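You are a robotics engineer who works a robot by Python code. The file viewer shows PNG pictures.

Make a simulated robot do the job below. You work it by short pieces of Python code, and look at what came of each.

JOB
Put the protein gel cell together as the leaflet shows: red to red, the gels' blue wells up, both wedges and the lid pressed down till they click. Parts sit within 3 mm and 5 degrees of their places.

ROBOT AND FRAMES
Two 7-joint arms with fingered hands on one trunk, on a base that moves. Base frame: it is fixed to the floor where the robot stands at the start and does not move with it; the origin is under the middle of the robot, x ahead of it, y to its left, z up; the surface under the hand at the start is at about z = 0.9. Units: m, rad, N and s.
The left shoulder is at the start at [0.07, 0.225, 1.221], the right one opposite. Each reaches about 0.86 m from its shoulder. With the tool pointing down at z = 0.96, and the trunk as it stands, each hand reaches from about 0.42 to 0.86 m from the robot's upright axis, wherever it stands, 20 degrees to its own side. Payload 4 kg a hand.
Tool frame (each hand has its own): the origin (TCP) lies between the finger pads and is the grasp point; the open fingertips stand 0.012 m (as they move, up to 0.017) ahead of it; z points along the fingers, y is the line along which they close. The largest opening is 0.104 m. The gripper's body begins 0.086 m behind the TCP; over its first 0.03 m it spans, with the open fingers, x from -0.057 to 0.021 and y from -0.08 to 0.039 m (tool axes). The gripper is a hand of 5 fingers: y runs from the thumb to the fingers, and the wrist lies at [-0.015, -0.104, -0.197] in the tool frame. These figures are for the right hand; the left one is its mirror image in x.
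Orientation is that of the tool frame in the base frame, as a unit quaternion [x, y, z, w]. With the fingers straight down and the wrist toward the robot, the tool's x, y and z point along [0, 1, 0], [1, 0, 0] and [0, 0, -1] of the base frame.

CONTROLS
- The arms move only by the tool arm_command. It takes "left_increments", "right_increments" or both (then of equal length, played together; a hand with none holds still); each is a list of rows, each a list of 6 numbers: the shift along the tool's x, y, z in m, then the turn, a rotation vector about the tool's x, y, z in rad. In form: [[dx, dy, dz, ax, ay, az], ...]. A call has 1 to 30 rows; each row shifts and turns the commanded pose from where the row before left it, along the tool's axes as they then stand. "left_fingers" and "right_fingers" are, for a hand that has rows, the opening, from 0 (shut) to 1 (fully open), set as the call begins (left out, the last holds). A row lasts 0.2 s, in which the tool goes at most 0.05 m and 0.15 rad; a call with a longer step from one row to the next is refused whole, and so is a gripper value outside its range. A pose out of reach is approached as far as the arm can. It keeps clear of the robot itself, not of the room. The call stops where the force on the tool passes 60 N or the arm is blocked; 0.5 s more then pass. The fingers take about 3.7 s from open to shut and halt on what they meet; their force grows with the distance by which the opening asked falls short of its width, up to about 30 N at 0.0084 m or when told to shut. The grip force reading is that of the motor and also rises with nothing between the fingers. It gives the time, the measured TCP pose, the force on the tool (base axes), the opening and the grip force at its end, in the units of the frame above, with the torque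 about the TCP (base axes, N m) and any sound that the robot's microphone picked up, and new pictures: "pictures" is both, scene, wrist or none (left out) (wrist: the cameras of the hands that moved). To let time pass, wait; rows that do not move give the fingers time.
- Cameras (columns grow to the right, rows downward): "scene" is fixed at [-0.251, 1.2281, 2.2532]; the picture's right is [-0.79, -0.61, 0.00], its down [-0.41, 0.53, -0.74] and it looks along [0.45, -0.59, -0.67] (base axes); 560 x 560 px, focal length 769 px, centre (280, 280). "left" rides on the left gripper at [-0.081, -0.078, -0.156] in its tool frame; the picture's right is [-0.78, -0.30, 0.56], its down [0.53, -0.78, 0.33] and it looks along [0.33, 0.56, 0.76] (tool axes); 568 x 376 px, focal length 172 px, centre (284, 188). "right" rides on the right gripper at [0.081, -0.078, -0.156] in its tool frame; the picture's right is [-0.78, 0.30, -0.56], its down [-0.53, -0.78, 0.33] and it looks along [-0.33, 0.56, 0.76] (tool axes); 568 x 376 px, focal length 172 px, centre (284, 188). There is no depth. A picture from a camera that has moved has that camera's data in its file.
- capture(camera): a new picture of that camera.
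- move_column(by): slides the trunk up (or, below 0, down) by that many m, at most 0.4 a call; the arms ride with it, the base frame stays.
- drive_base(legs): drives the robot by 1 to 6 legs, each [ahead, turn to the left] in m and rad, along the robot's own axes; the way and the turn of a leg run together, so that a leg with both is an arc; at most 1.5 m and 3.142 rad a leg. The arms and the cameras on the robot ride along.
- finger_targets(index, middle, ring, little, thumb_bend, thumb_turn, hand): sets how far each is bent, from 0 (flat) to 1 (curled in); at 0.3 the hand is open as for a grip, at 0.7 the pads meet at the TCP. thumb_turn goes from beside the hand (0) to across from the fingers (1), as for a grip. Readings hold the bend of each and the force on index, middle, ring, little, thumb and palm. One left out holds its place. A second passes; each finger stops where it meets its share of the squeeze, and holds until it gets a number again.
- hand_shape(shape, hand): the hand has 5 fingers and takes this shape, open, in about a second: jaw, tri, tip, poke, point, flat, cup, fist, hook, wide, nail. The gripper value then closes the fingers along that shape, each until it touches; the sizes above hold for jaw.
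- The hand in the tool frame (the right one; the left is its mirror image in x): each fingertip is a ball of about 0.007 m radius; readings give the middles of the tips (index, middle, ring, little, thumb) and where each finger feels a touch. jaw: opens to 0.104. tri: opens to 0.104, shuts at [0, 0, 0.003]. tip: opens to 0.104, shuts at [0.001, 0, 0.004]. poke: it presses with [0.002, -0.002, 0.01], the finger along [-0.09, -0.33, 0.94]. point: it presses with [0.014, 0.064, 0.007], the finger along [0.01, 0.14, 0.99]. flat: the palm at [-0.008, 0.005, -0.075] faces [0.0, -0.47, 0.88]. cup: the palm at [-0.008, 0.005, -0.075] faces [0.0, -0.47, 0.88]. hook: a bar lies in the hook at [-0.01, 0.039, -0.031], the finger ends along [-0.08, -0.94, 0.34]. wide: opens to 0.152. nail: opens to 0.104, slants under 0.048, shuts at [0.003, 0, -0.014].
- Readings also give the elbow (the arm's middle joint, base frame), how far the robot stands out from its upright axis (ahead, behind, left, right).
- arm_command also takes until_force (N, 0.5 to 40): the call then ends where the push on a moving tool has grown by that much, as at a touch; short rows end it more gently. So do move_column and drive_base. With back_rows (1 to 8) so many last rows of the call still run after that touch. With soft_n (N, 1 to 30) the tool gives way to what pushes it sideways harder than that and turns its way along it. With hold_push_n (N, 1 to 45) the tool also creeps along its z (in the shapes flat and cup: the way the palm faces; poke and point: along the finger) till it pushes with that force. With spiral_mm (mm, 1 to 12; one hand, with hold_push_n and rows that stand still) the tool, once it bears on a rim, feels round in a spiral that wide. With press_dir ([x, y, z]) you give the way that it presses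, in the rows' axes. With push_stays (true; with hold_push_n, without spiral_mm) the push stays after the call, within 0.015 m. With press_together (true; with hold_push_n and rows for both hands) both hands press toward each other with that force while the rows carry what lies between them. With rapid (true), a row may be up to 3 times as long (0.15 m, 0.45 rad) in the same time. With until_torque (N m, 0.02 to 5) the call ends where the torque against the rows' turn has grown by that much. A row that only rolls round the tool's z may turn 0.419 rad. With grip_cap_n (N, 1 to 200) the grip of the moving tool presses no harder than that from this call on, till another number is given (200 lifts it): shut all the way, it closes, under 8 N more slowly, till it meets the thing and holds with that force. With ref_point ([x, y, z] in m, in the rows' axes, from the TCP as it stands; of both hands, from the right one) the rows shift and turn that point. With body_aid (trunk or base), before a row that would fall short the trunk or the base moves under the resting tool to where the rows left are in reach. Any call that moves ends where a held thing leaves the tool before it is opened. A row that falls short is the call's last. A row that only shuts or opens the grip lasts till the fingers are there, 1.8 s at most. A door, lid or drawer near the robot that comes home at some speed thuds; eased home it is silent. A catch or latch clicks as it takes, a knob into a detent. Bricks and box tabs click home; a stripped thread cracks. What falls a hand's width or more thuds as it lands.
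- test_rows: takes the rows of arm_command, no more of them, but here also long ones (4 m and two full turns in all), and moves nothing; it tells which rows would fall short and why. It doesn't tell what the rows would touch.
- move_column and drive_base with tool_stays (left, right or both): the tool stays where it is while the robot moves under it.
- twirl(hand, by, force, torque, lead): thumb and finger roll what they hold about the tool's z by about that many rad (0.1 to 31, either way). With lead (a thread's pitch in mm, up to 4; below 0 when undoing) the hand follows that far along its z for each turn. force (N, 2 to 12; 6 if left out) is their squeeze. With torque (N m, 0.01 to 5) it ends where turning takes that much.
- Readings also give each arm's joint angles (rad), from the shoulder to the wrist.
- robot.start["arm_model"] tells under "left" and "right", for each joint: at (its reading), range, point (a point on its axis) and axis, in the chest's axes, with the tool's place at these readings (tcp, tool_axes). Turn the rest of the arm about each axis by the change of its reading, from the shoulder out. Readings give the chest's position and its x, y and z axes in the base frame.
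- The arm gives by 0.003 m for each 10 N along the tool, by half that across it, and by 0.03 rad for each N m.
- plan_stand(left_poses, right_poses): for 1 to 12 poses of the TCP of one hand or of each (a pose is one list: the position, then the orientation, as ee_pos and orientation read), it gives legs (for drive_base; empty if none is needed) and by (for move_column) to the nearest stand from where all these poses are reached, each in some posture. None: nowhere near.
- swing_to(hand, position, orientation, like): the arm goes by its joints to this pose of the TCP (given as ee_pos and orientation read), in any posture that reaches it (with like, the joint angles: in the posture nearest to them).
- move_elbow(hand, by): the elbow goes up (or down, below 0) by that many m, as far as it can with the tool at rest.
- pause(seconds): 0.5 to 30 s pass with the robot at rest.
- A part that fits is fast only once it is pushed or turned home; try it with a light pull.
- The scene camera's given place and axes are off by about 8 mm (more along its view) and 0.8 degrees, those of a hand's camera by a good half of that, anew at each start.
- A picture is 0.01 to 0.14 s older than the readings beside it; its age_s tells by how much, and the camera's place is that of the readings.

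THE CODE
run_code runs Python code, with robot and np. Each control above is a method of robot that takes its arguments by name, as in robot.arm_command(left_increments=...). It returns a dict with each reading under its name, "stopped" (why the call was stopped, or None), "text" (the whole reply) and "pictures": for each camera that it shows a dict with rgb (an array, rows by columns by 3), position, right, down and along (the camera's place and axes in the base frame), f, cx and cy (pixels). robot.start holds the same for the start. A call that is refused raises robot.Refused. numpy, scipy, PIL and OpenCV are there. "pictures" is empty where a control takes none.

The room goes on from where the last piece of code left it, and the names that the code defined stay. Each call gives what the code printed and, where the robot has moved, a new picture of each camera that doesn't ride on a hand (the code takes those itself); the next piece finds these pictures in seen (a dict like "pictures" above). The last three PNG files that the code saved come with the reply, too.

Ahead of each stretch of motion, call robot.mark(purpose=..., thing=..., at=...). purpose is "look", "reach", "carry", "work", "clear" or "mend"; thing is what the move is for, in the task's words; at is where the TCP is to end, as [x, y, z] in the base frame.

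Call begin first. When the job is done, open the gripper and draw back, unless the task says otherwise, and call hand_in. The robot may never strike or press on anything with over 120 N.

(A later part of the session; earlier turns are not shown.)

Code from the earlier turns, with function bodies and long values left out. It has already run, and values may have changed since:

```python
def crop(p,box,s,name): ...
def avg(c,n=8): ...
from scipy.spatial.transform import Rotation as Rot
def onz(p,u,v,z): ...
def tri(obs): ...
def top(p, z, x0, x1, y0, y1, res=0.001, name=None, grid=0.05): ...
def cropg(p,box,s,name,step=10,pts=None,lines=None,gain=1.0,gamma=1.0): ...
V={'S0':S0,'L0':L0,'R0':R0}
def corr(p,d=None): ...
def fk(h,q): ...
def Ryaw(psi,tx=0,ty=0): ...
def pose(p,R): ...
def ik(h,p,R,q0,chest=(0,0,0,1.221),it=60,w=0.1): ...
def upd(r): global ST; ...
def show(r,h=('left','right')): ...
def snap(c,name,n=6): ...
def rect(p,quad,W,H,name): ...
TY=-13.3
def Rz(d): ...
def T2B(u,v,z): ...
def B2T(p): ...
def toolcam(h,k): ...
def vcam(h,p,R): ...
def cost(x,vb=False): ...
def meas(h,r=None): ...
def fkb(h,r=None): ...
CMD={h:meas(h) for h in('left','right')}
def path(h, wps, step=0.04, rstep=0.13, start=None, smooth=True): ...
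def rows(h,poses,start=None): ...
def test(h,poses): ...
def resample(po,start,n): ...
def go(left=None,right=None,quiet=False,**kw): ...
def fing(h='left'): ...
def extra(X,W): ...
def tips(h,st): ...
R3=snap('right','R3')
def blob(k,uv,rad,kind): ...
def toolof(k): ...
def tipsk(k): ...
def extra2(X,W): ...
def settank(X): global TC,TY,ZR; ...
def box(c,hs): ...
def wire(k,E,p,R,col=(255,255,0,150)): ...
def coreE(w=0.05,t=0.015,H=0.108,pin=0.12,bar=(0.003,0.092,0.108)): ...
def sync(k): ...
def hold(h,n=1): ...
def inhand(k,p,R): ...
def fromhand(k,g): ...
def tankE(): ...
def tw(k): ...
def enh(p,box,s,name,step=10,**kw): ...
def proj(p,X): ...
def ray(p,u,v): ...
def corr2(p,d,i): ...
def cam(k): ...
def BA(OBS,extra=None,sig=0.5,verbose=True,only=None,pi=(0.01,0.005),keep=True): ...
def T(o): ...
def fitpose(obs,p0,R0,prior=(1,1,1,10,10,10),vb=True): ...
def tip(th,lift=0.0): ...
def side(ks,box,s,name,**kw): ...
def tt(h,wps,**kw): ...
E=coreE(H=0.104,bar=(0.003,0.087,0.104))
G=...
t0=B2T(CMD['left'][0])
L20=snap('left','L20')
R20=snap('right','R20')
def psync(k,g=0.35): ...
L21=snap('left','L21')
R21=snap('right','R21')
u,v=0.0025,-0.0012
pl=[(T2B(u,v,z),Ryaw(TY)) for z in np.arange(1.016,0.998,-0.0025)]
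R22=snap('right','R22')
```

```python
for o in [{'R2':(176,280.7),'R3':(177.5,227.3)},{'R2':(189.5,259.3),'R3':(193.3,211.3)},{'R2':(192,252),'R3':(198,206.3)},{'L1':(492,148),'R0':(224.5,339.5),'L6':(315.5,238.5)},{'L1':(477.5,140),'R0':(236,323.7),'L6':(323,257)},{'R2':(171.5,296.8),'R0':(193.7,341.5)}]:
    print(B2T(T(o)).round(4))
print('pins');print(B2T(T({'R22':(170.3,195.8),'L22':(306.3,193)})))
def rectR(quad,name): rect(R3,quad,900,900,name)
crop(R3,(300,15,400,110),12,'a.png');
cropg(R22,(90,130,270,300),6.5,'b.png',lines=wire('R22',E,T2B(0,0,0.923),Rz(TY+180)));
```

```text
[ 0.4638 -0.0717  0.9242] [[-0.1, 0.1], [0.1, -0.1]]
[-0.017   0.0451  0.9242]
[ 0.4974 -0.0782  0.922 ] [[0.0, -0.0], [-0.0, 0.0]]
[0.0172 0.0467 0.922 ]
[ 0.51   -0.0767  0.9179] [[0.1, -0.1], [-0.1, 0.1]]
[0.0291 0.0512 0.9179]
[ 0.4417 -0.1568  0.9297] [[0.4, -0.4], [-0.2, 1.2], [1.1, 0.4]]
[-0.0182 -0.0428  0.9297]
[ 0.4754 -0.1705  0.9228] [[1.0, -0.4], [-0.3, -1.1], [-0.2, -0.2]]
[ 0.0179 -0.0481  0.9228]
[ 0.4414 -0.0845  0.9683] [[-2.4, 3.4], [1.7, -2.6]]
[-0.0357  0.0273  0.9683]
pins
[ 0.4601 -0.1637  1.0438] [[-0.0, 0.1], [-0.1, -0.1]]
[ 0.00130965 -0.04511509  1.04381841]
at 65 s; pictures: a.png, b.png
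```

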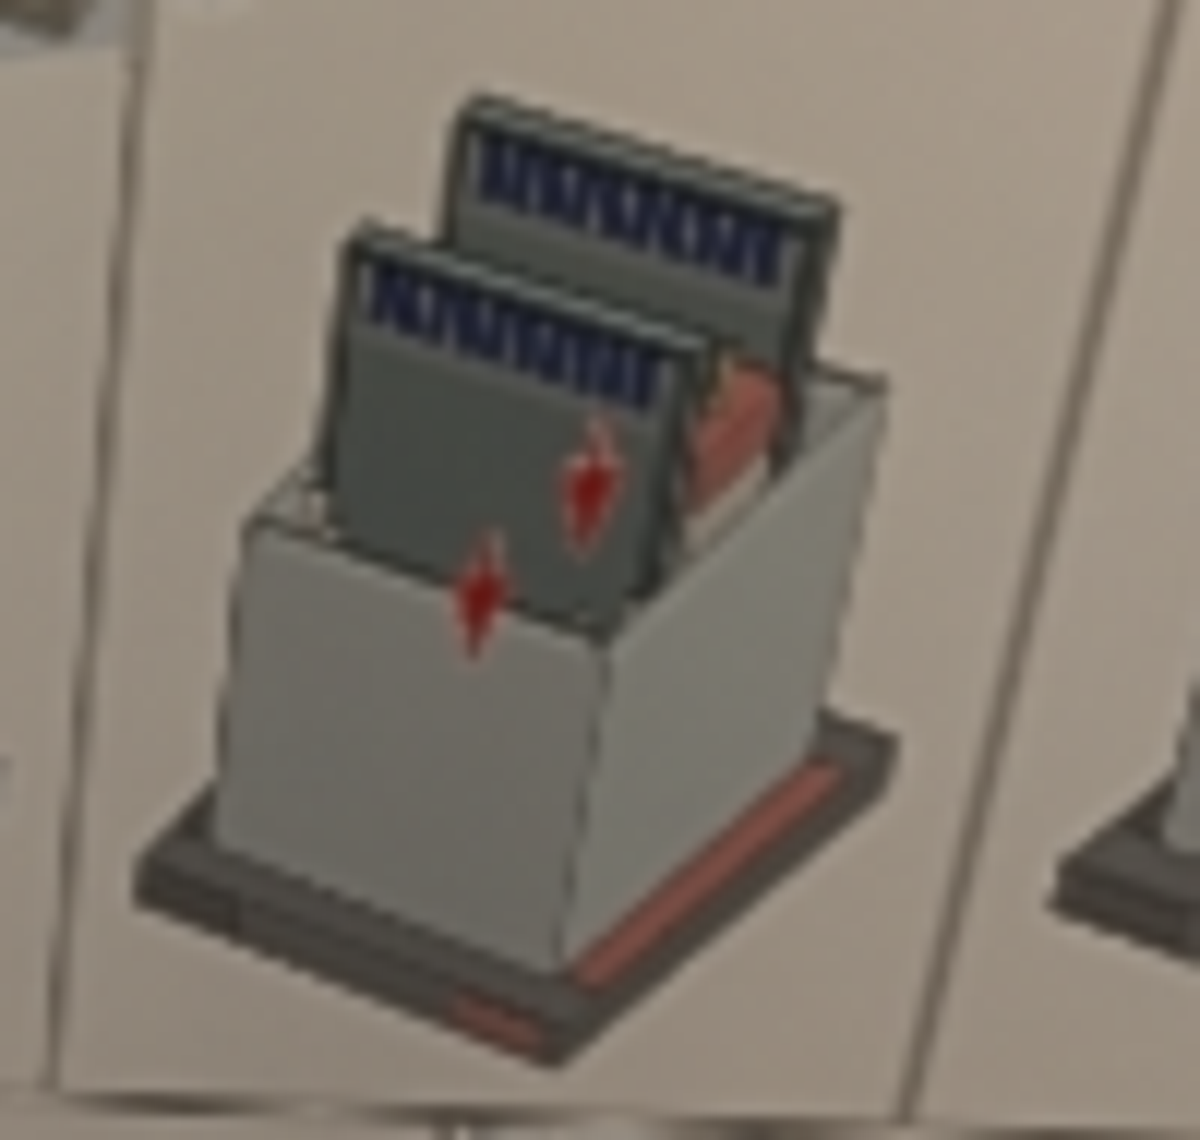

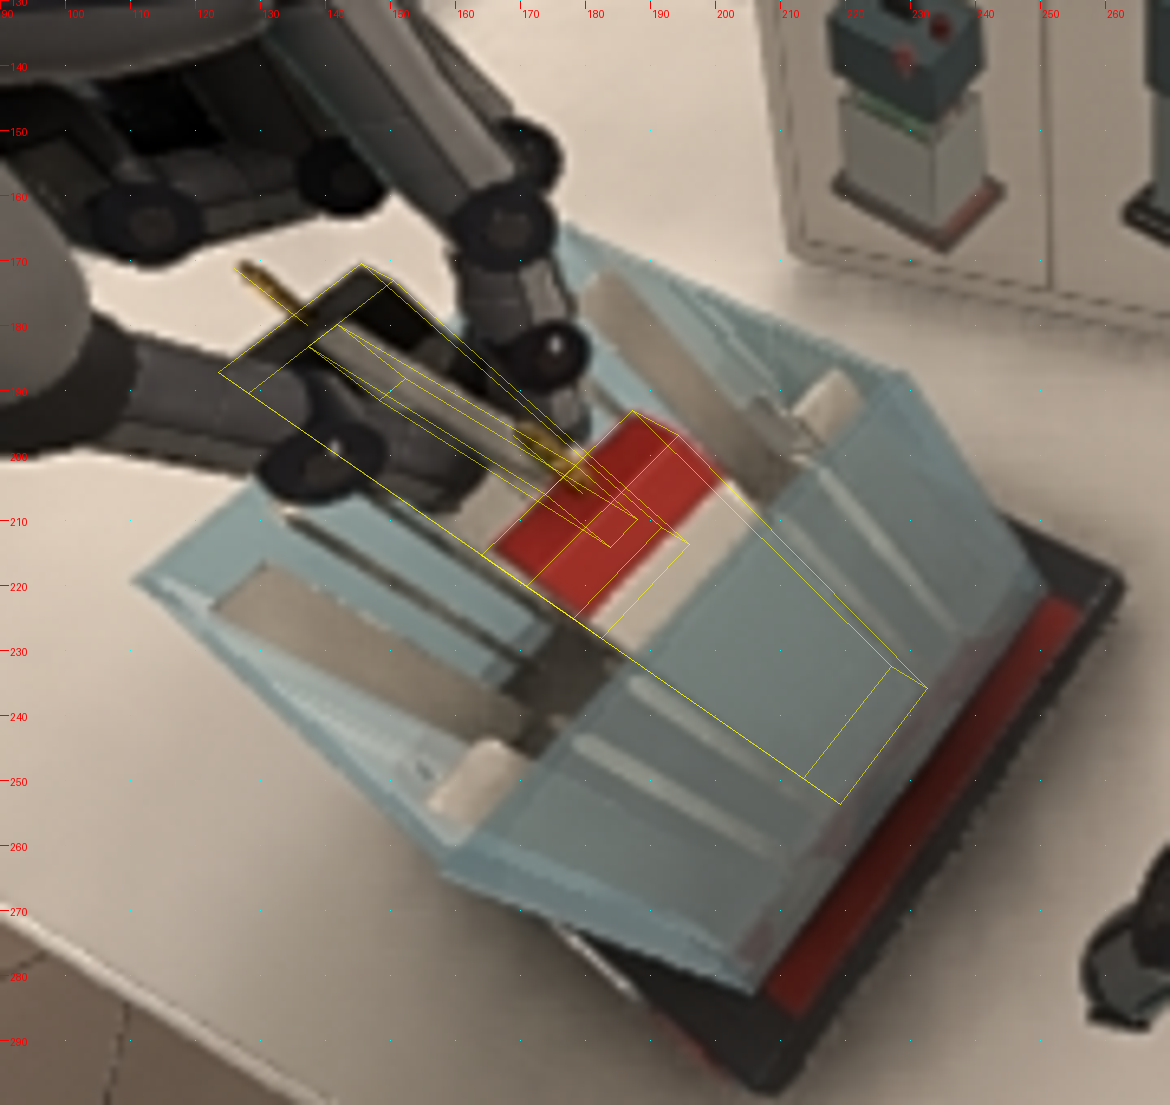

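```python
robot.mark(purpose='clear',thing='electrode core',at=list(T2B(0.002,0,1.075)))
CMD['left']=(T2B(u,v,1.0185),Ryaw(TY))
r=go(left=[(T2B(u,v,1.0195),Ryaw(TY))]*3,left_fingers=0.22,quiet=True); fing()
r=go(left=path('left',[(T2B(u,v,1.07),Ryaw(TY))],step=0.02),quiet=True)
robot.mark(purpose='mend',thing='lid of the clear box',at=[0.89,0.135,0.998])
pl=path('left',[(T2B(0.01,0.04,1.10),Ryaw(TY)),([0.60,0.07,1.10],Ryaw(-13)),([0.80,0.13,1.07],Ryaw(-13)),([0.888,0.135,1.025],Ryaw(-13))],step=0.04)
if tt('left',pl):
    r=go(left=pl,left_fingers=0.52); fing()
L23=snap('left','L23');R23=snap('right','R23');S23=snap('scene','S23')
enh(L23,(200,60,520,376),3.5,'a.png',step=20);cropg(R23,(90,30,270,300),4.2,'b.png');enh(S23,(120,180,300,320),6.5,'c.png');
```

```text
left meas-cmd mm [1.3 0.2 2. ] fk [ 0.1 -0.6  1.6] rot mrad [-2.5  3.1 -0.5] 
left_shape tri
left_bend [0.61, 0.62, 0.95, 0.96, 0.61, 1.0]
left_finger forces [0.0, 0.1, 0.0, 0.0, 0.0, 0.0]
left_fingertips [[-0.0083, 0.0176, 0.0044], [0.0093, 0.0174, 0.0041], [0.0246, -0.0068, -0.0556], [0.037, -0.0079, -0.0622], [-0.0004, -0.0195, 0.0025]]
left meas-cmd mm [0.5 0.3 2. ] fk [0.6 0.3 1.5] rot mrad [-2.5  3.1 -0.5] 
every row is in reach
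left meas-cmd mm [ 1.3 -1.3 -0.1] fk [ 0.2 -1.7  0.4] rot mrad [-1.2  1.6 -1.3] 
t 71.1 stopped None base [0.0583, -0.0105, -0.34] chest [0.0603, -0.0111, 1.3282]
left [0.8893, 0.1337, 1.0249] yaw -13.07 z [-0.002 -0.001 -1.   ] F [-0.2, 0.2, 0.1] M [0.01, -0.04, 0.04] w 0.0527 0.0 q [1.306, 0.742, -1.388, 0.866, 1.232, -0.824, 0.316] el [0.5038, 0.2923, 1.2647]
  >> left joints allow a turn about the tool's z of: [0.524, -1.222]
left_shape tri
left_bend [0.49, 0.49, 0.95, 0.96, 0.52, 1.0]
left_finger forces [0.0, 0.0, 0.0, 0.0, 0.0, 0.0]
left_fingertips [[-0.0094, 0.0336, 0.0037], [0.0093, 0.0343, 0.004], [0.0246, -0.0068, -0.0556], [0.037, -0.0079, -0.0622], [-0.0001, -0.035, 0.0029]]
at 71 s; pictures: scene, a.png, b.png, c.png
```

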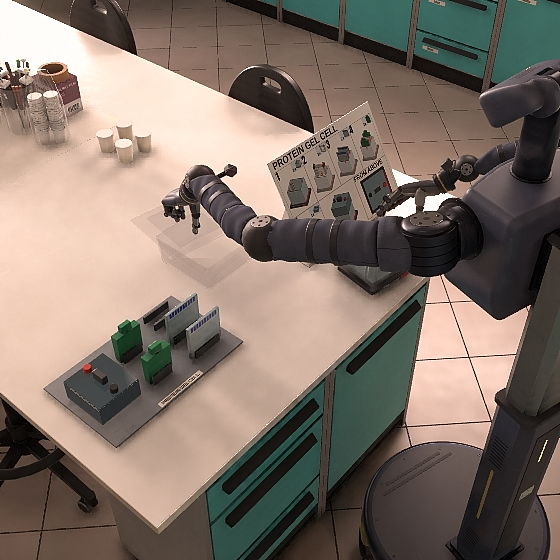

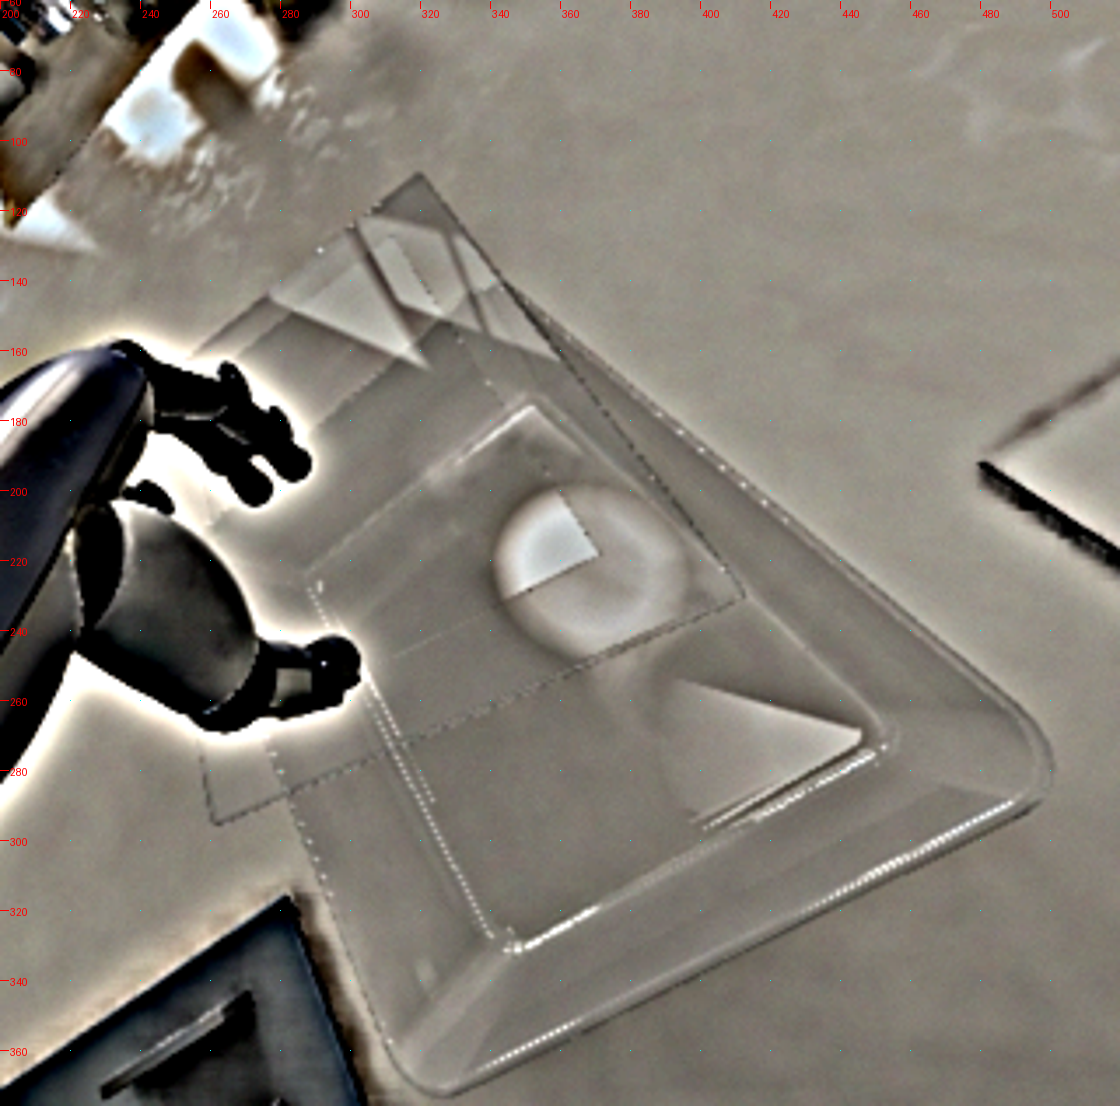

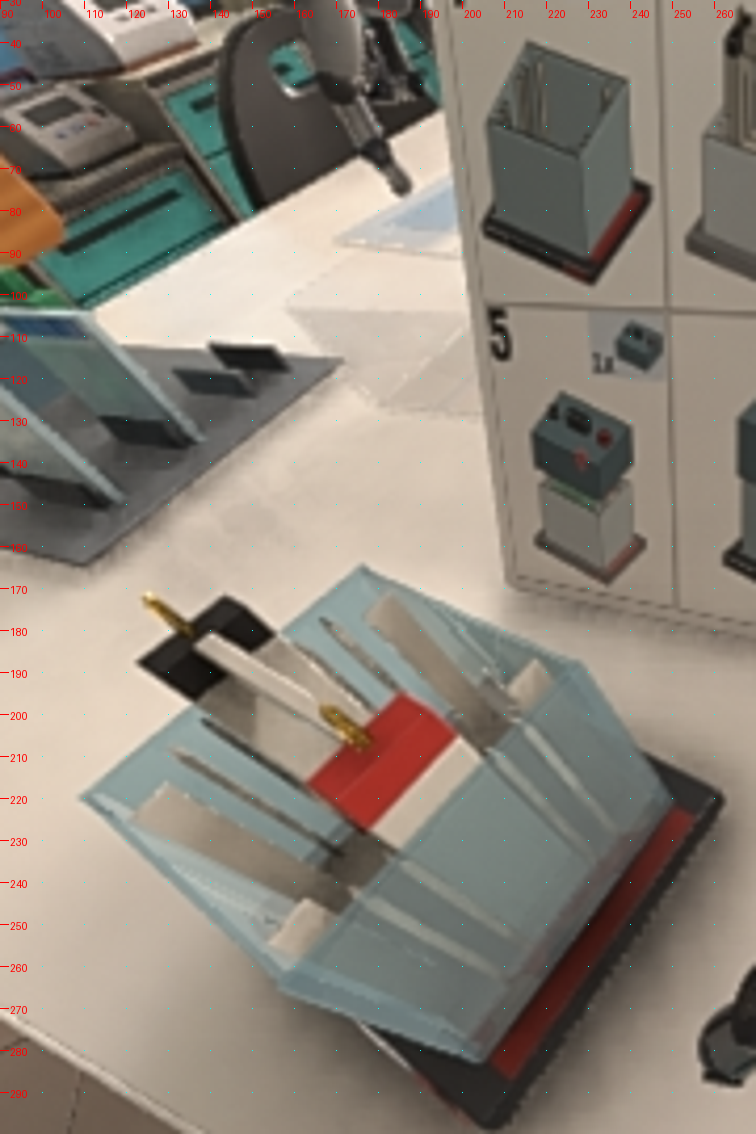

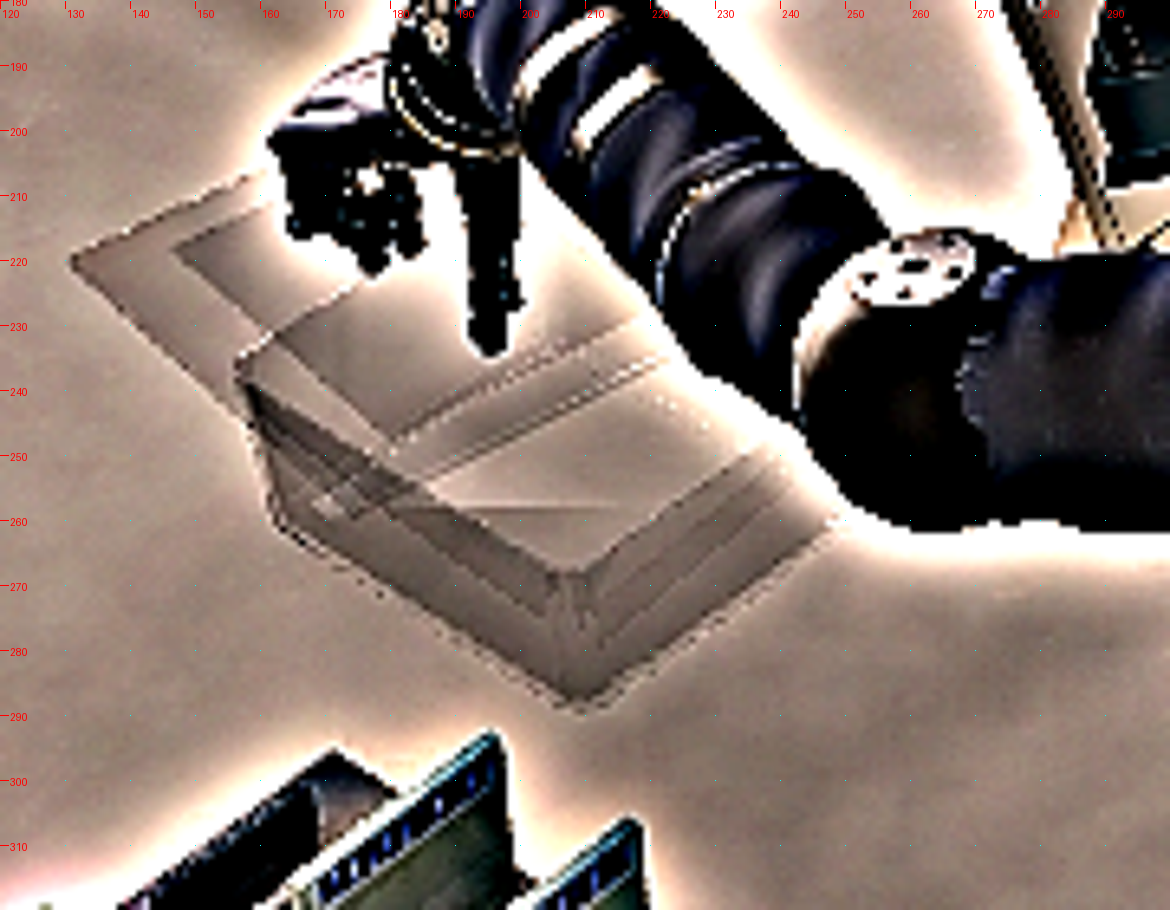

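```python
LN=[T({'L23':(262,295.5),'S6':(174.5,259.5),'R6':(169.5,88)}),T({'L23':(413,230),'S6':(234.3,229.3)}),T({'L23':(319.7,108.7),'S6':(188.3,192.8)})]
print('inner');T({'L23':(371,217.8),'S6':(221.3,227.3)});T({'L23':(311,127),'S6':(186.3,199.7)})
print('box');T({'L23':(495,283),'S6':(253,236)});T({'L23':(323,372),'S6':(208,268)})
for uv in[(151,236.3),(203,202.5),(259,234.3),(209,271)]: print(onz(cam('S0'),*uv,0.985).round(4))
psync('L23'); p_=CMD['left'][0]
r=go(left=[(np.array([0.89,0.135,z]),Ryaw(-13)) for z in[1.015,1.009]+list(np.arange(1.006,0.985,-0.0015))],until_force=1.8); fing()
```

```text
[0.8495 0.2285 0.9881] [[-0.2, 0.6], [-0.0, -0.0], [0.3, 0.0]]
[0.8064 0.0456 0.9892] [[1.6, 0.2], [-0.4, 0.0]]
[ 1.0109 -0.0022  0.9901] [[-0.3, -0.5], [0.1, 0.3]]
inner
[0.8358 0.0638 0.9938] [[1.3, 0.3], [-0.5, -0.1]]
[0.9899 0.0292 0.9952] [[0.0, 0.0], [-0.0, -0.0]]
box
[0.7515 0.036  0.9863] [[3.3, 0.4], [-0.5, 0.2]]
[0.7627 0.1979 0.9834] [[-1.4, -1.0], [0.6, 0.1]]
[0.9652 0.1946 0.985 ]
[0.9541 0.0015 0.985 ]
[0.7437 0.0182 0.985 ]
[0.7534 0.2068 0.985 ]
left meas-cmd mm [-0.6 -0.3 18. ] fk [-0.7 -0.3 18.9] rot mrad [-0.3 -2.8  0.3] RESET
t 73.4 stopped stopped in row 8 (left hand): the force on the tool changed by as much as was asked; the commanded pose now lies on the row's line, as far along as the tool got base [0.0583, -0.0105, -0.34] chest [0.0578, -0.0106, 1.328]
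left [0.8894, 0.1347, 1.003] yaw -12.98 z [ 0.003 -0.    -1.   ] F [0.1, 0.7, 0.9] M [-0.01, 0.02, -0.01] w 0.0541 0.1 q [1.269, 0.712, -1.377, 0.806, 1.236, -0.778, 0.286] el [0.5037, 0.2812, 1.2525]
  >> left joints allow a turn about the tool's z of: [0.524, -1.047]
  >> stopped in row 8 (left hand): the force on the tool changed by as much as was asked; the commanded pose now lies on the row's line, as far along as the tool got
left_shape tri
left_bend [0.49, 0.49, 0.95, 0.96, 0.5, 1.0]
left_finger forces [0.1, 0.1, 0.1, 0.0, 0.4, 0.0]
left_fingertips [[-0.0094, 0.0336, 0.0037], [0.0093, 0.0343, 0.004], [0.0243, -0.0069, -0.0547], [0.036, -0.0091, -0.0625], [-0.0001, -0.035, 0.0029]]
left_touch [None, None, None, None, [-0.0041, -0.0389, 0.0118]]
at 73 s; pictures: scene
```

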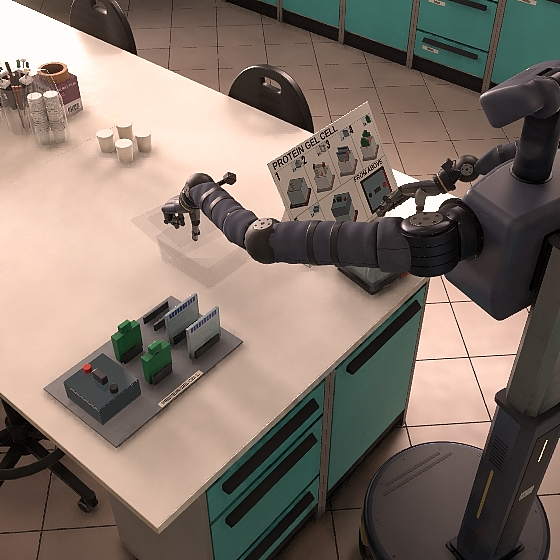

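```python
CMD['left']=(np.array([0.89,0.135,1.0025]),Ryaw(-13))
r=go(left=[(np.array([0.89,0.135,1.0005]),Ryaw(-13))]*2); fing()
L24=snap('left','L24');R24=snap('right','R24');S24=snap('scene','S24')
side(['R23','R24'],(140,50,220,140),7,'a.png')
```

```text
left meas-cmd mm [-0.9  0.   2.8] fk [-1.5 -0.   1.5] rot mrad [-0.3 -2.8  1.5] 
t 74.2 stopped None base [0.0583, -0.0105, -0.34] chest [0.0575, -0.0104, 1.327]
left [0.8891, 0.135, 1.0033] yaw -12.91 z [ 0.003 -0.    -1.   ] F [0.3, -0.4, 4.1] M [0.01, 0.12, -0.01] w 0.0541 0.0 q [1.267, 0.712, -1.377, 0.806, 1.237, -0.778, 0.284] el [0.5037, 0.2812, 1.2525]
  >> left joints allow a turn about the tool's z of: [0.524, -1.047]
left_shape tri
left_bend [0.49, 0.49, 0.95, 0.96, 0.51, 1.0]
left_finger forces [0.1, 1.0, 0.0, 0.0, 3.6, 0.0]
left_fingertips [[-0.0094, 0.0336, 0.0037], [0.0093, 0.0343, 0.004], [0.0243, -0.0069, -0.0547], [0.036, -0.0091, -0.0625], [-0.0001, -0.035, 0.0029]]
left_touch [None, [0.0131, 0.0328, 0.0123], None, None, [-0.0033, -0.0385, 0.012]]
at 74 s; pictures: scene, a.png
```

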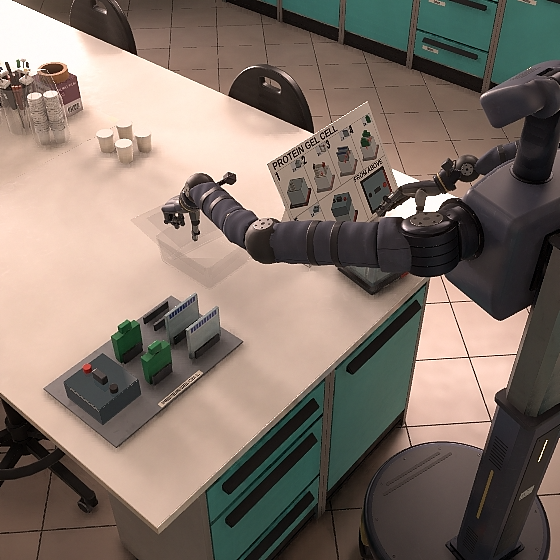

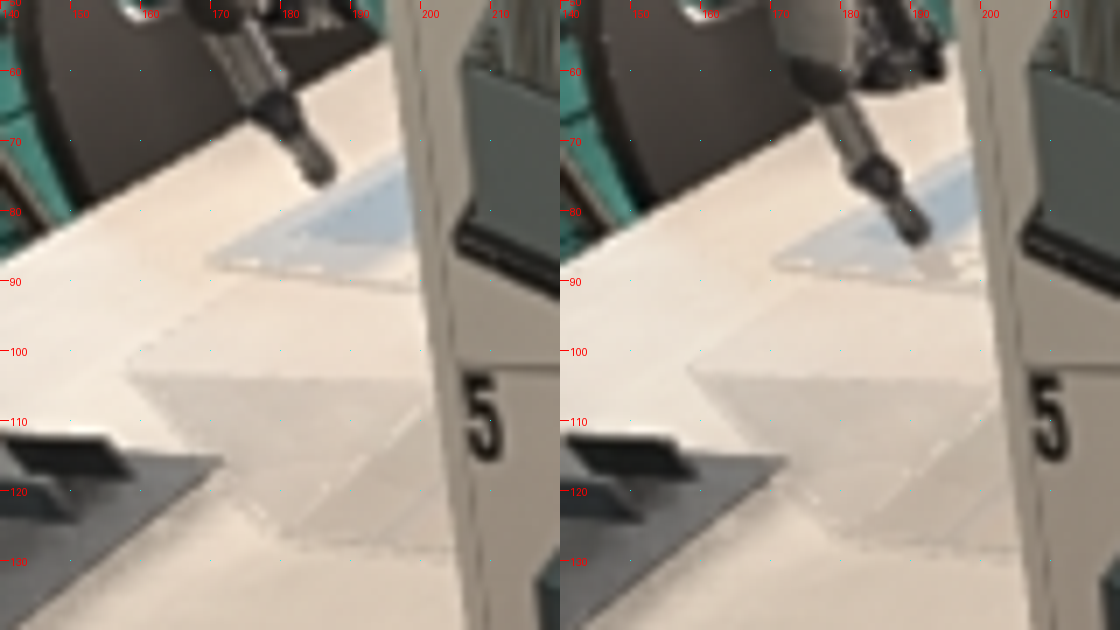

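```python
c0=np.array([0.930,0.113,0]); c1=np.array([0.8515,0.1095,0]); q0=np.array([0.89,0.135,1.001])
def drag(s): return (c0+(c1-c0)*s+Rz(9.6*s)@(q0-c0),Ryaw(-13+9.6*s,0.6))
robot.mark(purpose='mend',thing='lid of the clear box',at=list(drag(1)[0]))
r=go(left=[drag(s) for s in np.linspace(0,0.3,5)[1:]]); fing()
L25=snap('left','L25');R25=snap('right','R25');S25=snap('scene','S25')
side(['R24','R25'],(140,50,220,140),7,'a.png');enh(S25,(120,180,300,320),6.5,'c.png');
```

```text
left meas-cmd mm [1.3 0.3 2. ] fk [-0.5  0.4  0.5] rot mrad [-0.3 -9.   2.5] 
t 75.4 stopped None base [0.0583, -0.0105, -0.34] chest [0.0576, -0.0104, 1.3269]
left [0.8667, 0.1322, 1.003] yaw -9.98 z [-0.001  0.002 -1.   ] F [0.4, 0.1, 4.4] M [-0.02, -0.08, -0.01] w 0.0537 0.0 q [1.255, 0.794, -1.405, 1.004, 1.112, -0.815, 0.517] el [0.4984, 0.3071, 1.2541]
  >> left joints allow a turn about the tool's z of: [0.698, -1.222]
left_shape tri
left_bend [0.49, 0.5, 0.95, 0.96, 0.5, 1.0]
left_finger forces [3.0, 0.3, 0.0, 0.1, 0.6, 0.0]
left_fingertips [[-0.0092, 0.0351, 0.0044], [0.0084, 0.0352, 0.0027], [0.0243, -0.0069, -0.0547], [0.036, -0.0091, -0.0625], [0.0007, -0.0339, 0.0025]]
left_touch [[-0.013, 0.0353, 0.0104], None, None, None, [-0.0027, -0.0381, 0.0124]]
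at 75 s; pictures: scene, a.png, c.png
```

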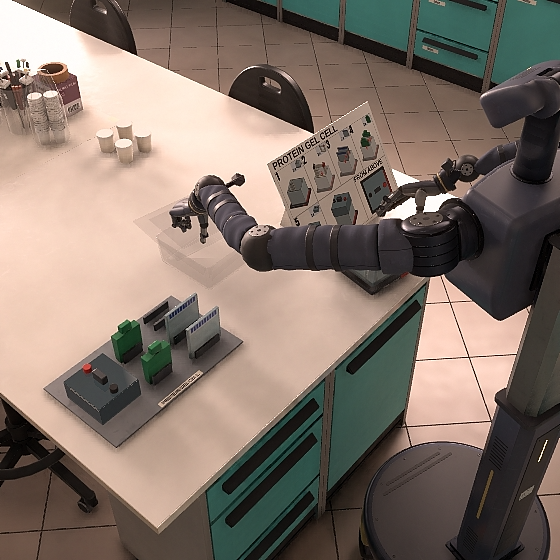

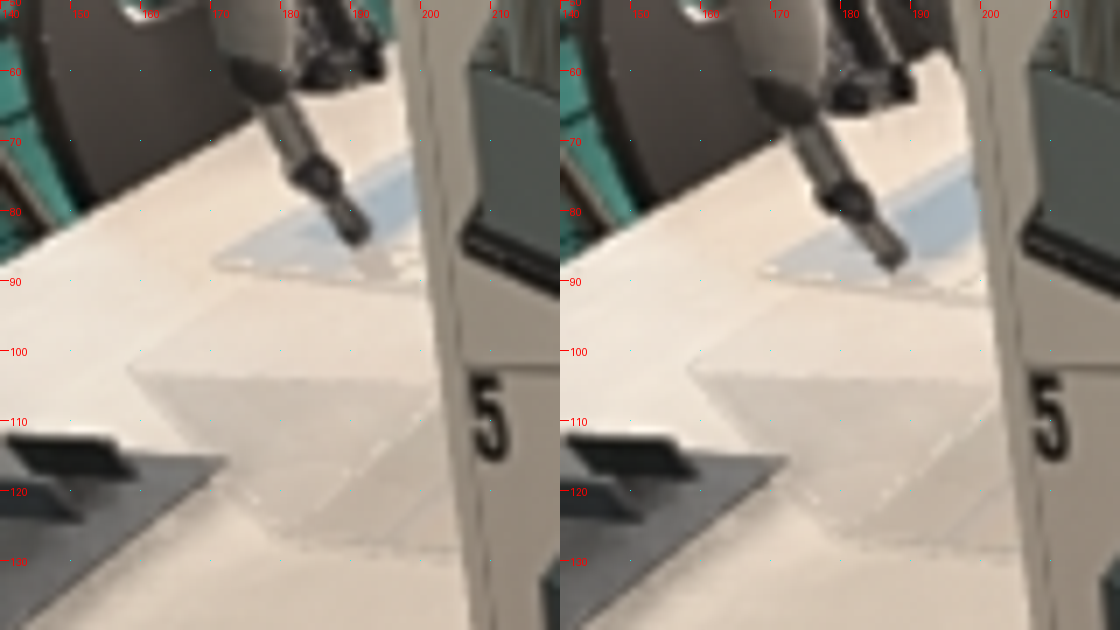

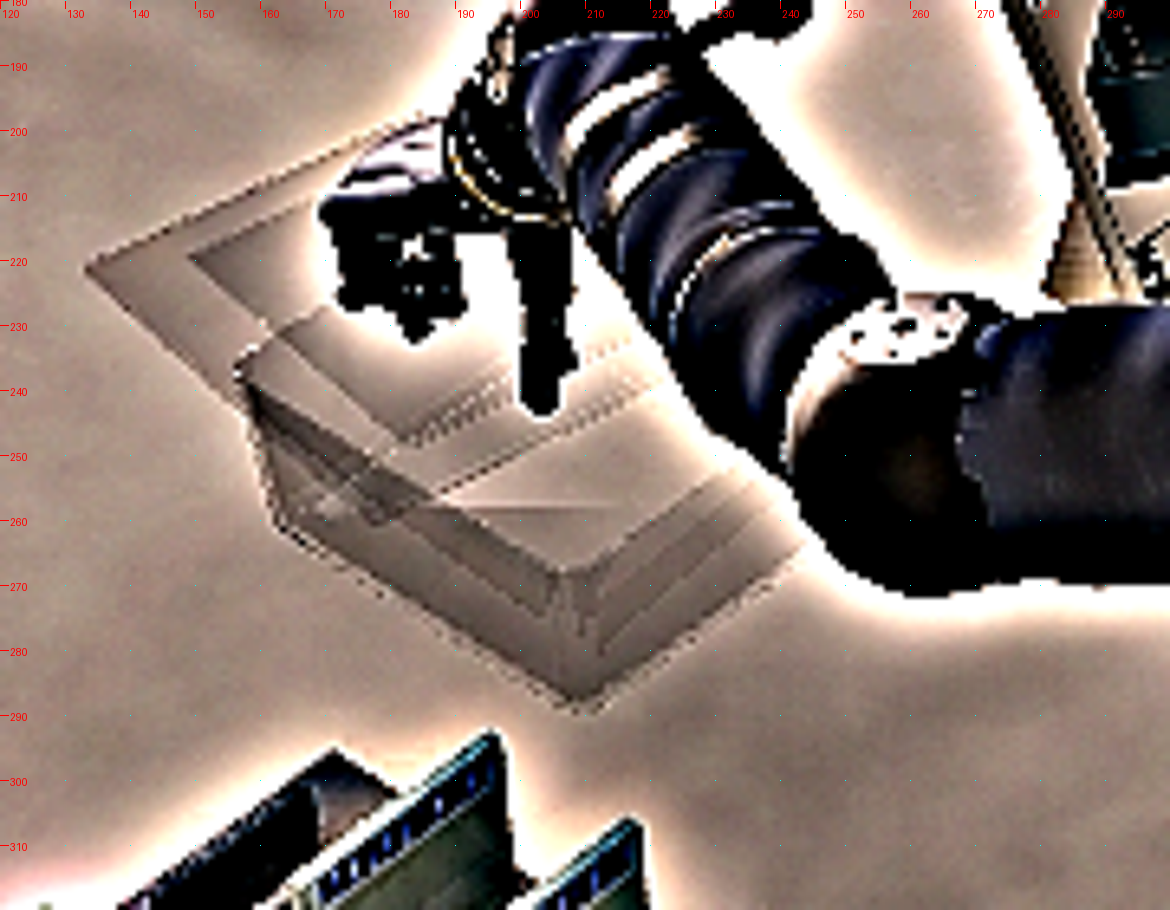

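```python
for uv in[(177.8,261),(132.6,221.2)]: print(onz(cam('S25'),*uv,0.9885).round(4))
r=go(left=path('left',[([0.872,0.132,1.012],Ryaw(-11)),([0.903,0.128,1.012],Ryaw(-13))],step=0.015),quiet=True)
r=upd(robot.finger_targets(index=0.22,middle=0.22,thumb_bend=0.22,hand='left')); fing()
```

```text
[0.8385 0.2281 0.9885]
[1.0464 0.1808 0.9885]
left meas-cmd mm [-0.1  2.1 -0.2] fk [-1.9  1.3 -2.1] rot mrad [ 0.3  2.8 -1.3] 
left_shape fingers
left_bend [0.31, 0.24, 0.95, 0.96, 0.25, 0.99]
left_finger forces [0.0, 0.0, 0.0, 0.0, 0.1, 0.0]
left_fingertips [[-0.0066, 0.0599, 0.0012], [0.0109, 0.0684, 0.0025], [0.0243, -0.0069, -0.0547], [0.036, -0.0091, -0.0625], [0.005, -0.0653, -0.0018]]
at 78 s; pictures: scene
```

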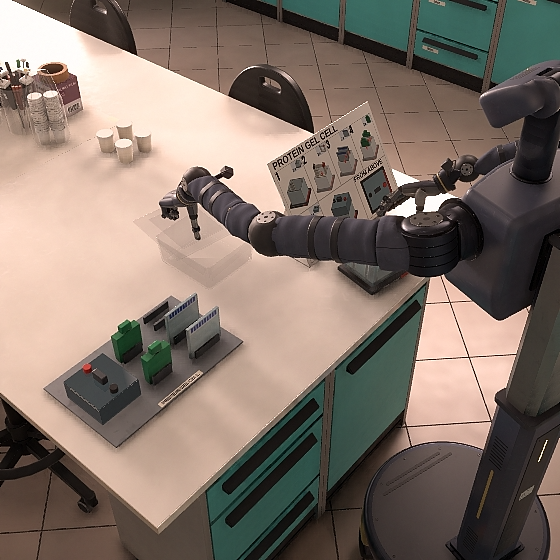

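```python
Rd=Ryaw(-13,-1.9)
r=go(left=[(np.array([0.903,0.128,1.005]),Rd)]*2,quiet=True); fing()
r=go(left=[(np.array([0.903,0.128,z]),Rd) for z in list(np.arange(1.0035,0.988,-0.0012))],until_force=2.5); fing()
L26=snap('left','L26');R26=snap('right','R26');S26=snap('scene','S26'); print(tipsk('L26').round(4))
side(['R25','R26'],(140,50,220,140),7,'a.png');
```

```text
left meas-cmd mm [0.1 1.  1. ] fk [0.1 0.5 1.1] rot mrad [-4.2  5.2  1.4] 
left_shape fingers
left_bend [0.23, 0.22, 0.95, 0.96, 0.24, 0.99]
left_finger forces [0.0, 0.1, 0.0, 0.0, 0.1, 0.0]
left_fingertips [[-0.0077, 0.0677, -0.0008], [0.0106, 0.073, 0.0025], [0.0243, -0.0069, -0.0547], [0.036, -0.0091, -0.0625], [0.005, -0.0653, -0.0018]]
left meas-cmd mm [-1.4  0.4  9.3] fk [-0.5 -0.2 10.5] rot mrad [-2.6  6.4 -1.4] RESET
t 80.8 stopped stopped in row 8 (left hand): the force on the tool changed by as much as was asked; the commanded pose now lies on the row's line, as far along as the tool got base [0.0583, -0.0105, -0.34] chest [0.0588, -0.01, 1.3284]
left [0.9016, 0.1284, 0.9984] yaw -13.07 z [ 0.026 -0.01  -1.   ] F [-0.3, 0.4, 1.6] M [0.03, 0.12, 0.01] w 0.121 0.5 q [1.255, 0.656, -1.337, 0.712, 1.241, -0.744, 0.229] el [0.5105, 0.2624, 1.246]
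  >> left joints allow a turn about the tool's z of: [0.349, -1.047]
  >> stopped in row 8 (left hand): the force on the tool changed by as much as was asked; the commanded pose now lies on the row's line, as far along as the tool got
left_shape fingers
left_bend [0.22, 0.22, 0.95, 0.96, 0.15, 0.97]
left_finger forces [0.1, 0.1, 0.0, 0.0, 1.9, 0.1]
left_fingertips [[-0.0077, 0.0697, -0.0019], [0.0106, 0.073, 0.0025], [0.0243, -0.0069, -0.0547], [0.036, -0.0091, -0.0625], [-0.0018, -0.0657, -0.0013]]
left_touch [None, None, None, None, [-0.0021, -0.0665, 0.0052]]
[[0.9683 0.1051 1.0015]
 [0.9758 0.1222 0.9971]
 [0.8996 0.1542 1.0521]
 [0.8999 0.1661 1.0598]
 [0.8378 0.1415 0.9972]]
at 81 s; pictures: scene, a.png
```

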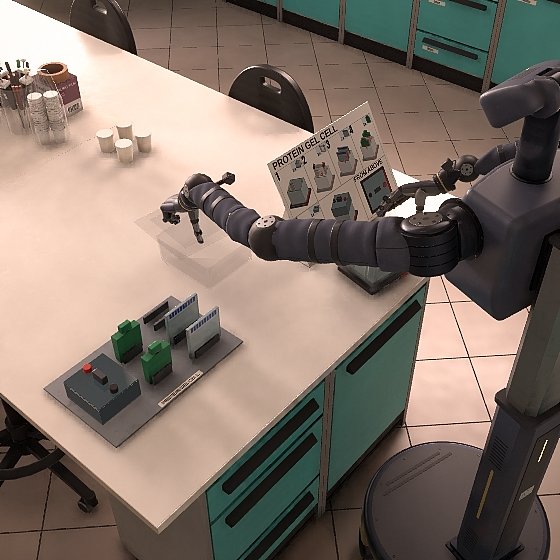

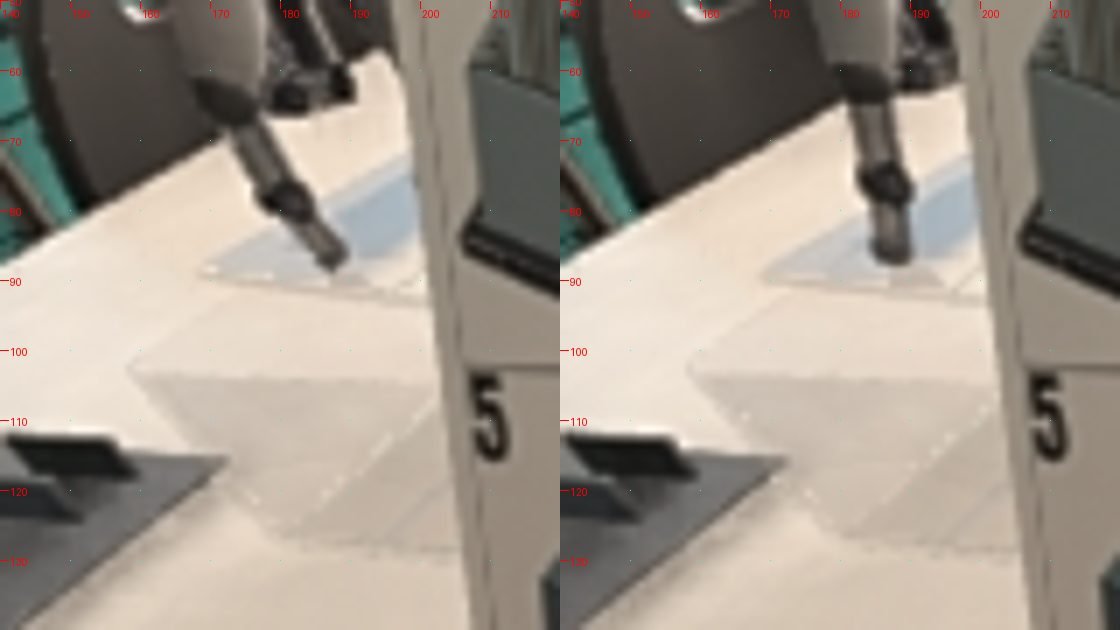

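```python
CMD['left']=(np.array([0.903,0.128,0.9975]),Rd)
c0=np.array([0.921,0.113,0]); q0=np.array([0.903,0.128,0.9962])
def drag(s): return (c0+(c1-c0)*s+Rz(9.3*s)@(q0-c0),Ryaw(-13+9.3*s,-1.0))
robot.mark(purpose='mend',thing='lid of the clear box',at=list(drag(1)[0]))
r=go(left=[drag(s) for s in np.linspace(0,0.35,6)]); fing()
L27=snap('left','L27');R27=snap('right','R27');S27=snap('scene','S27')
side(['R26','R27'],(140,50,220,140),7,'a.png');enh(S27,(120,180,300,320),6.5,'c.png');
```

```text
left meas-cmd mm [-0.2  2.2  2.5] fk [-0.3  0.6  1.9] rot mrad [ 1.8  3.1 -1.2] 
t 82.5 stopped None base [0.0583, -0.0105, -0.34] chest [0.0584, -0.0101, 1.3284]
left [0.8777, 0.1279, 0.9987] yaw -9.82 z [ 0.014 -0.001 -1.   ] F [1.5, 1.0, 2.8] M [0.03, 0.01, -0.03] w 0.121 1.1 q [1.241, 0.745, -1.377, 0.93, 1.094, -0.794, 0.494] el [0.4999, 0.2915, 1.25]
  >> left joints allow a turn about the tool's z of: [0.698, -1.222]
left_shape fingers
left_bend [0.22, 0.22, 0.95, 0.96, 0.16, 0.97]
left_finger forces [0.0, 1.2, 0.1, 0.0, 1.5, 0.0]
left_fingertips [[-0.0077, 0.0697, -0.0019], [0.0106, 0.073, 0.0025], [0.0243, -0.0069, -0.0547], [0.036, -0.0091, -0.0625], [0.0003, -0.0661, -0.0005]]
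left_touch [None, [0.0092, 0.0763, 0.0085], None, None, [0.0003, -0.0663, 0.006]]
at 83 s; pictures: scene, a.png, c.png
```

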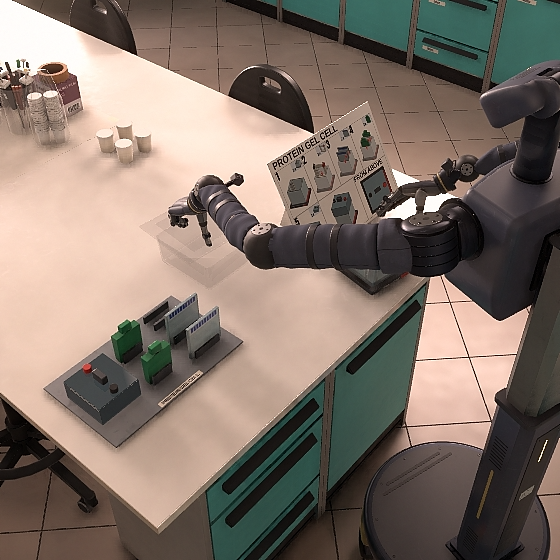

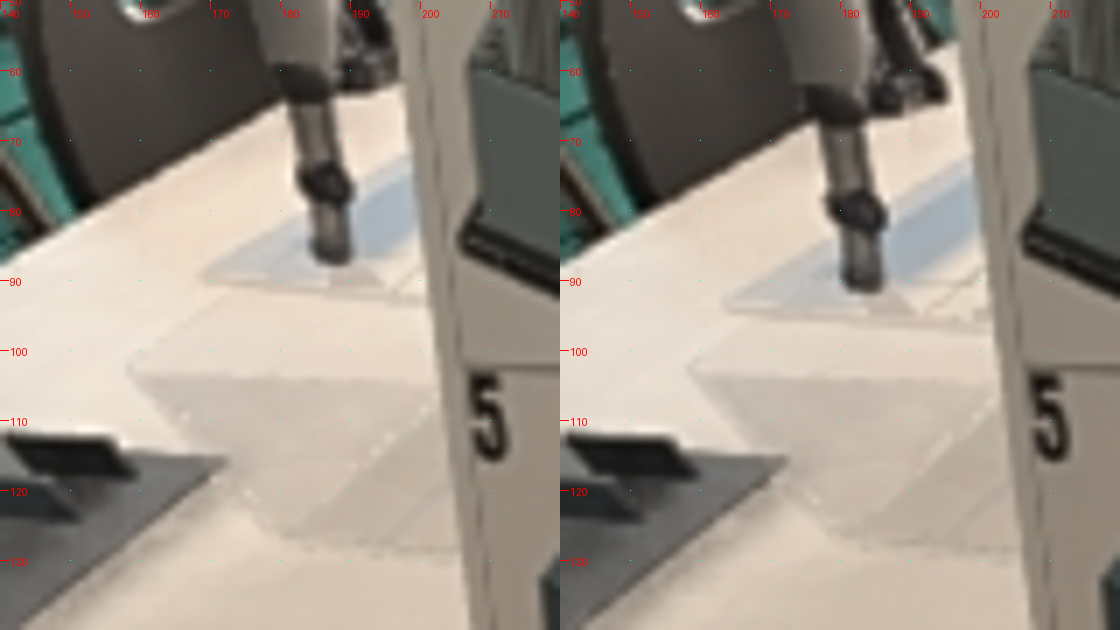

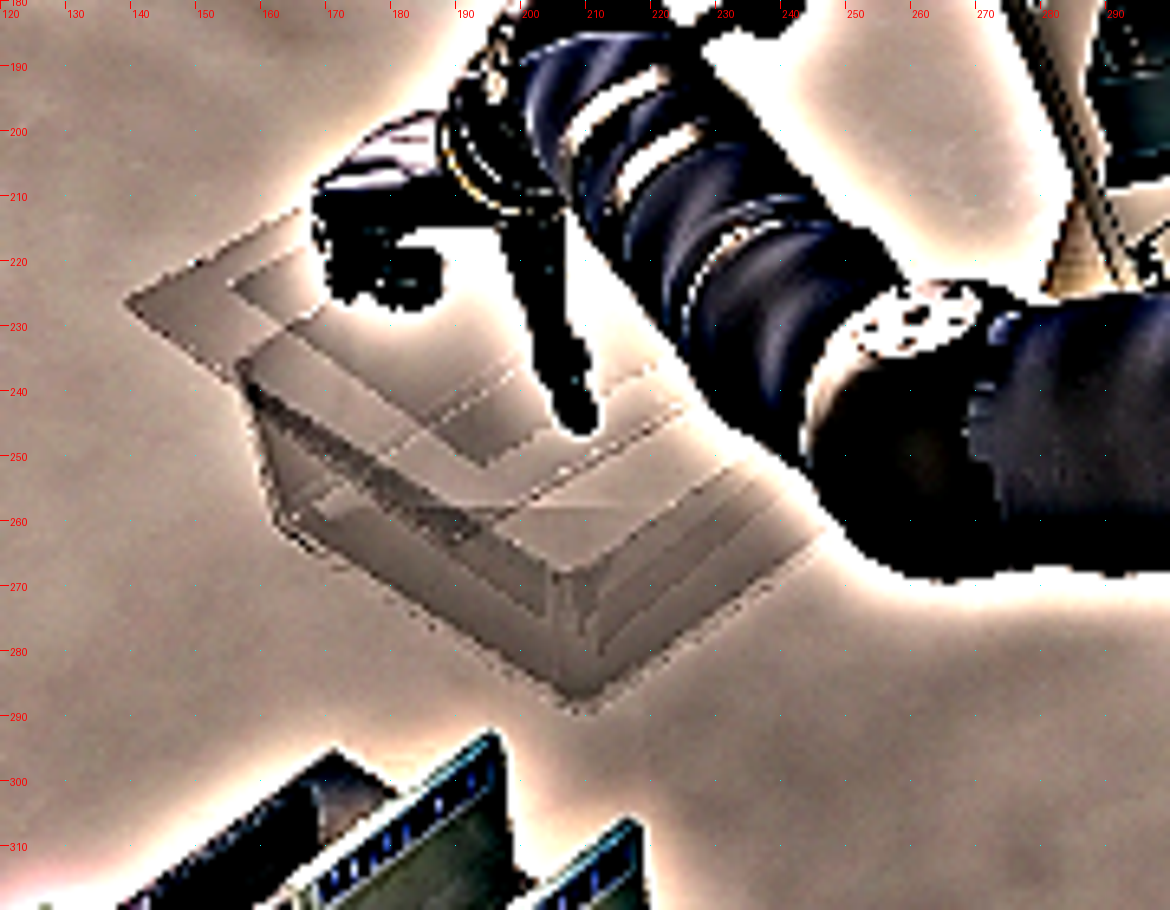

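```python
r=go(left=[drag(s) for s in np.linspace(0.35,1.0,8)[1:]]); fing()
L28=snap('left','L28');R28=snap('right','R28');S28=snap('scene','S28')
side(['R3','R28'],(140,50,220,140),7,'a.png');enh(S28,(120,180,300,320),6.5,'c.png',pts=[(151,236.3),(203,202.5),(259,234.3),(209,271)]);enh(L28,(200,60,568,376),3.2,'b.png',step=20);
```

```text
left meas-cmd mm [23.7  3.6  2.1] fk [23.9  3.8  2.2] rot mrad [  5.4   1.7 -57. ] RESET
t 83.6 stopped stopped in row 4 (left hand): the held thing left the tool; the commanded pose is now the measured one base [0.0583, -0.0105, -0.34] chest [0.0586, -0.0101, 1.3284]
left [0.855, 0.125, 0.9983] yaw -6.97 z [ 0.016  0.003 -1.   ] F [1.4, -0.1, 2.1] M [0.02, 0.13, -0.02] w 0.121 1.7 q [1.225, 0.813, -1.389, 1.098, 0.984, -0.845, 0.686] el [0.4902, 0.3099, 1.2496]
  >> left joints allow a turn about the tool's z of: [1.047, -1.396]
  >> stopped in row 4 (left hand): the held thing left the tool; the commanded pose is now the measured one
left_shape fingers
left_bend [0.22, 0.22, 0.95, 0.96, 0.16, 0.97]
left_finger forces [0.0, 0.5, 0.0, 0.1, 2.3, 0.0]
left_fingertips [[-0.0077, 0.0697, -0.0019], [0.0111, 0.0729, 0.0011], [0.0243, -0.0069, -0.0547], [0.036, -0.0091, -0.0625], [0.0003, -0.0661, -0.0005]]
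left_touch [None, [0.0089, 0.0746, 0.0085], None, None, [0.0, -0.0659, 0.0062]]
at 84 s; pictures: scene, a.png, c.png, b.png
```

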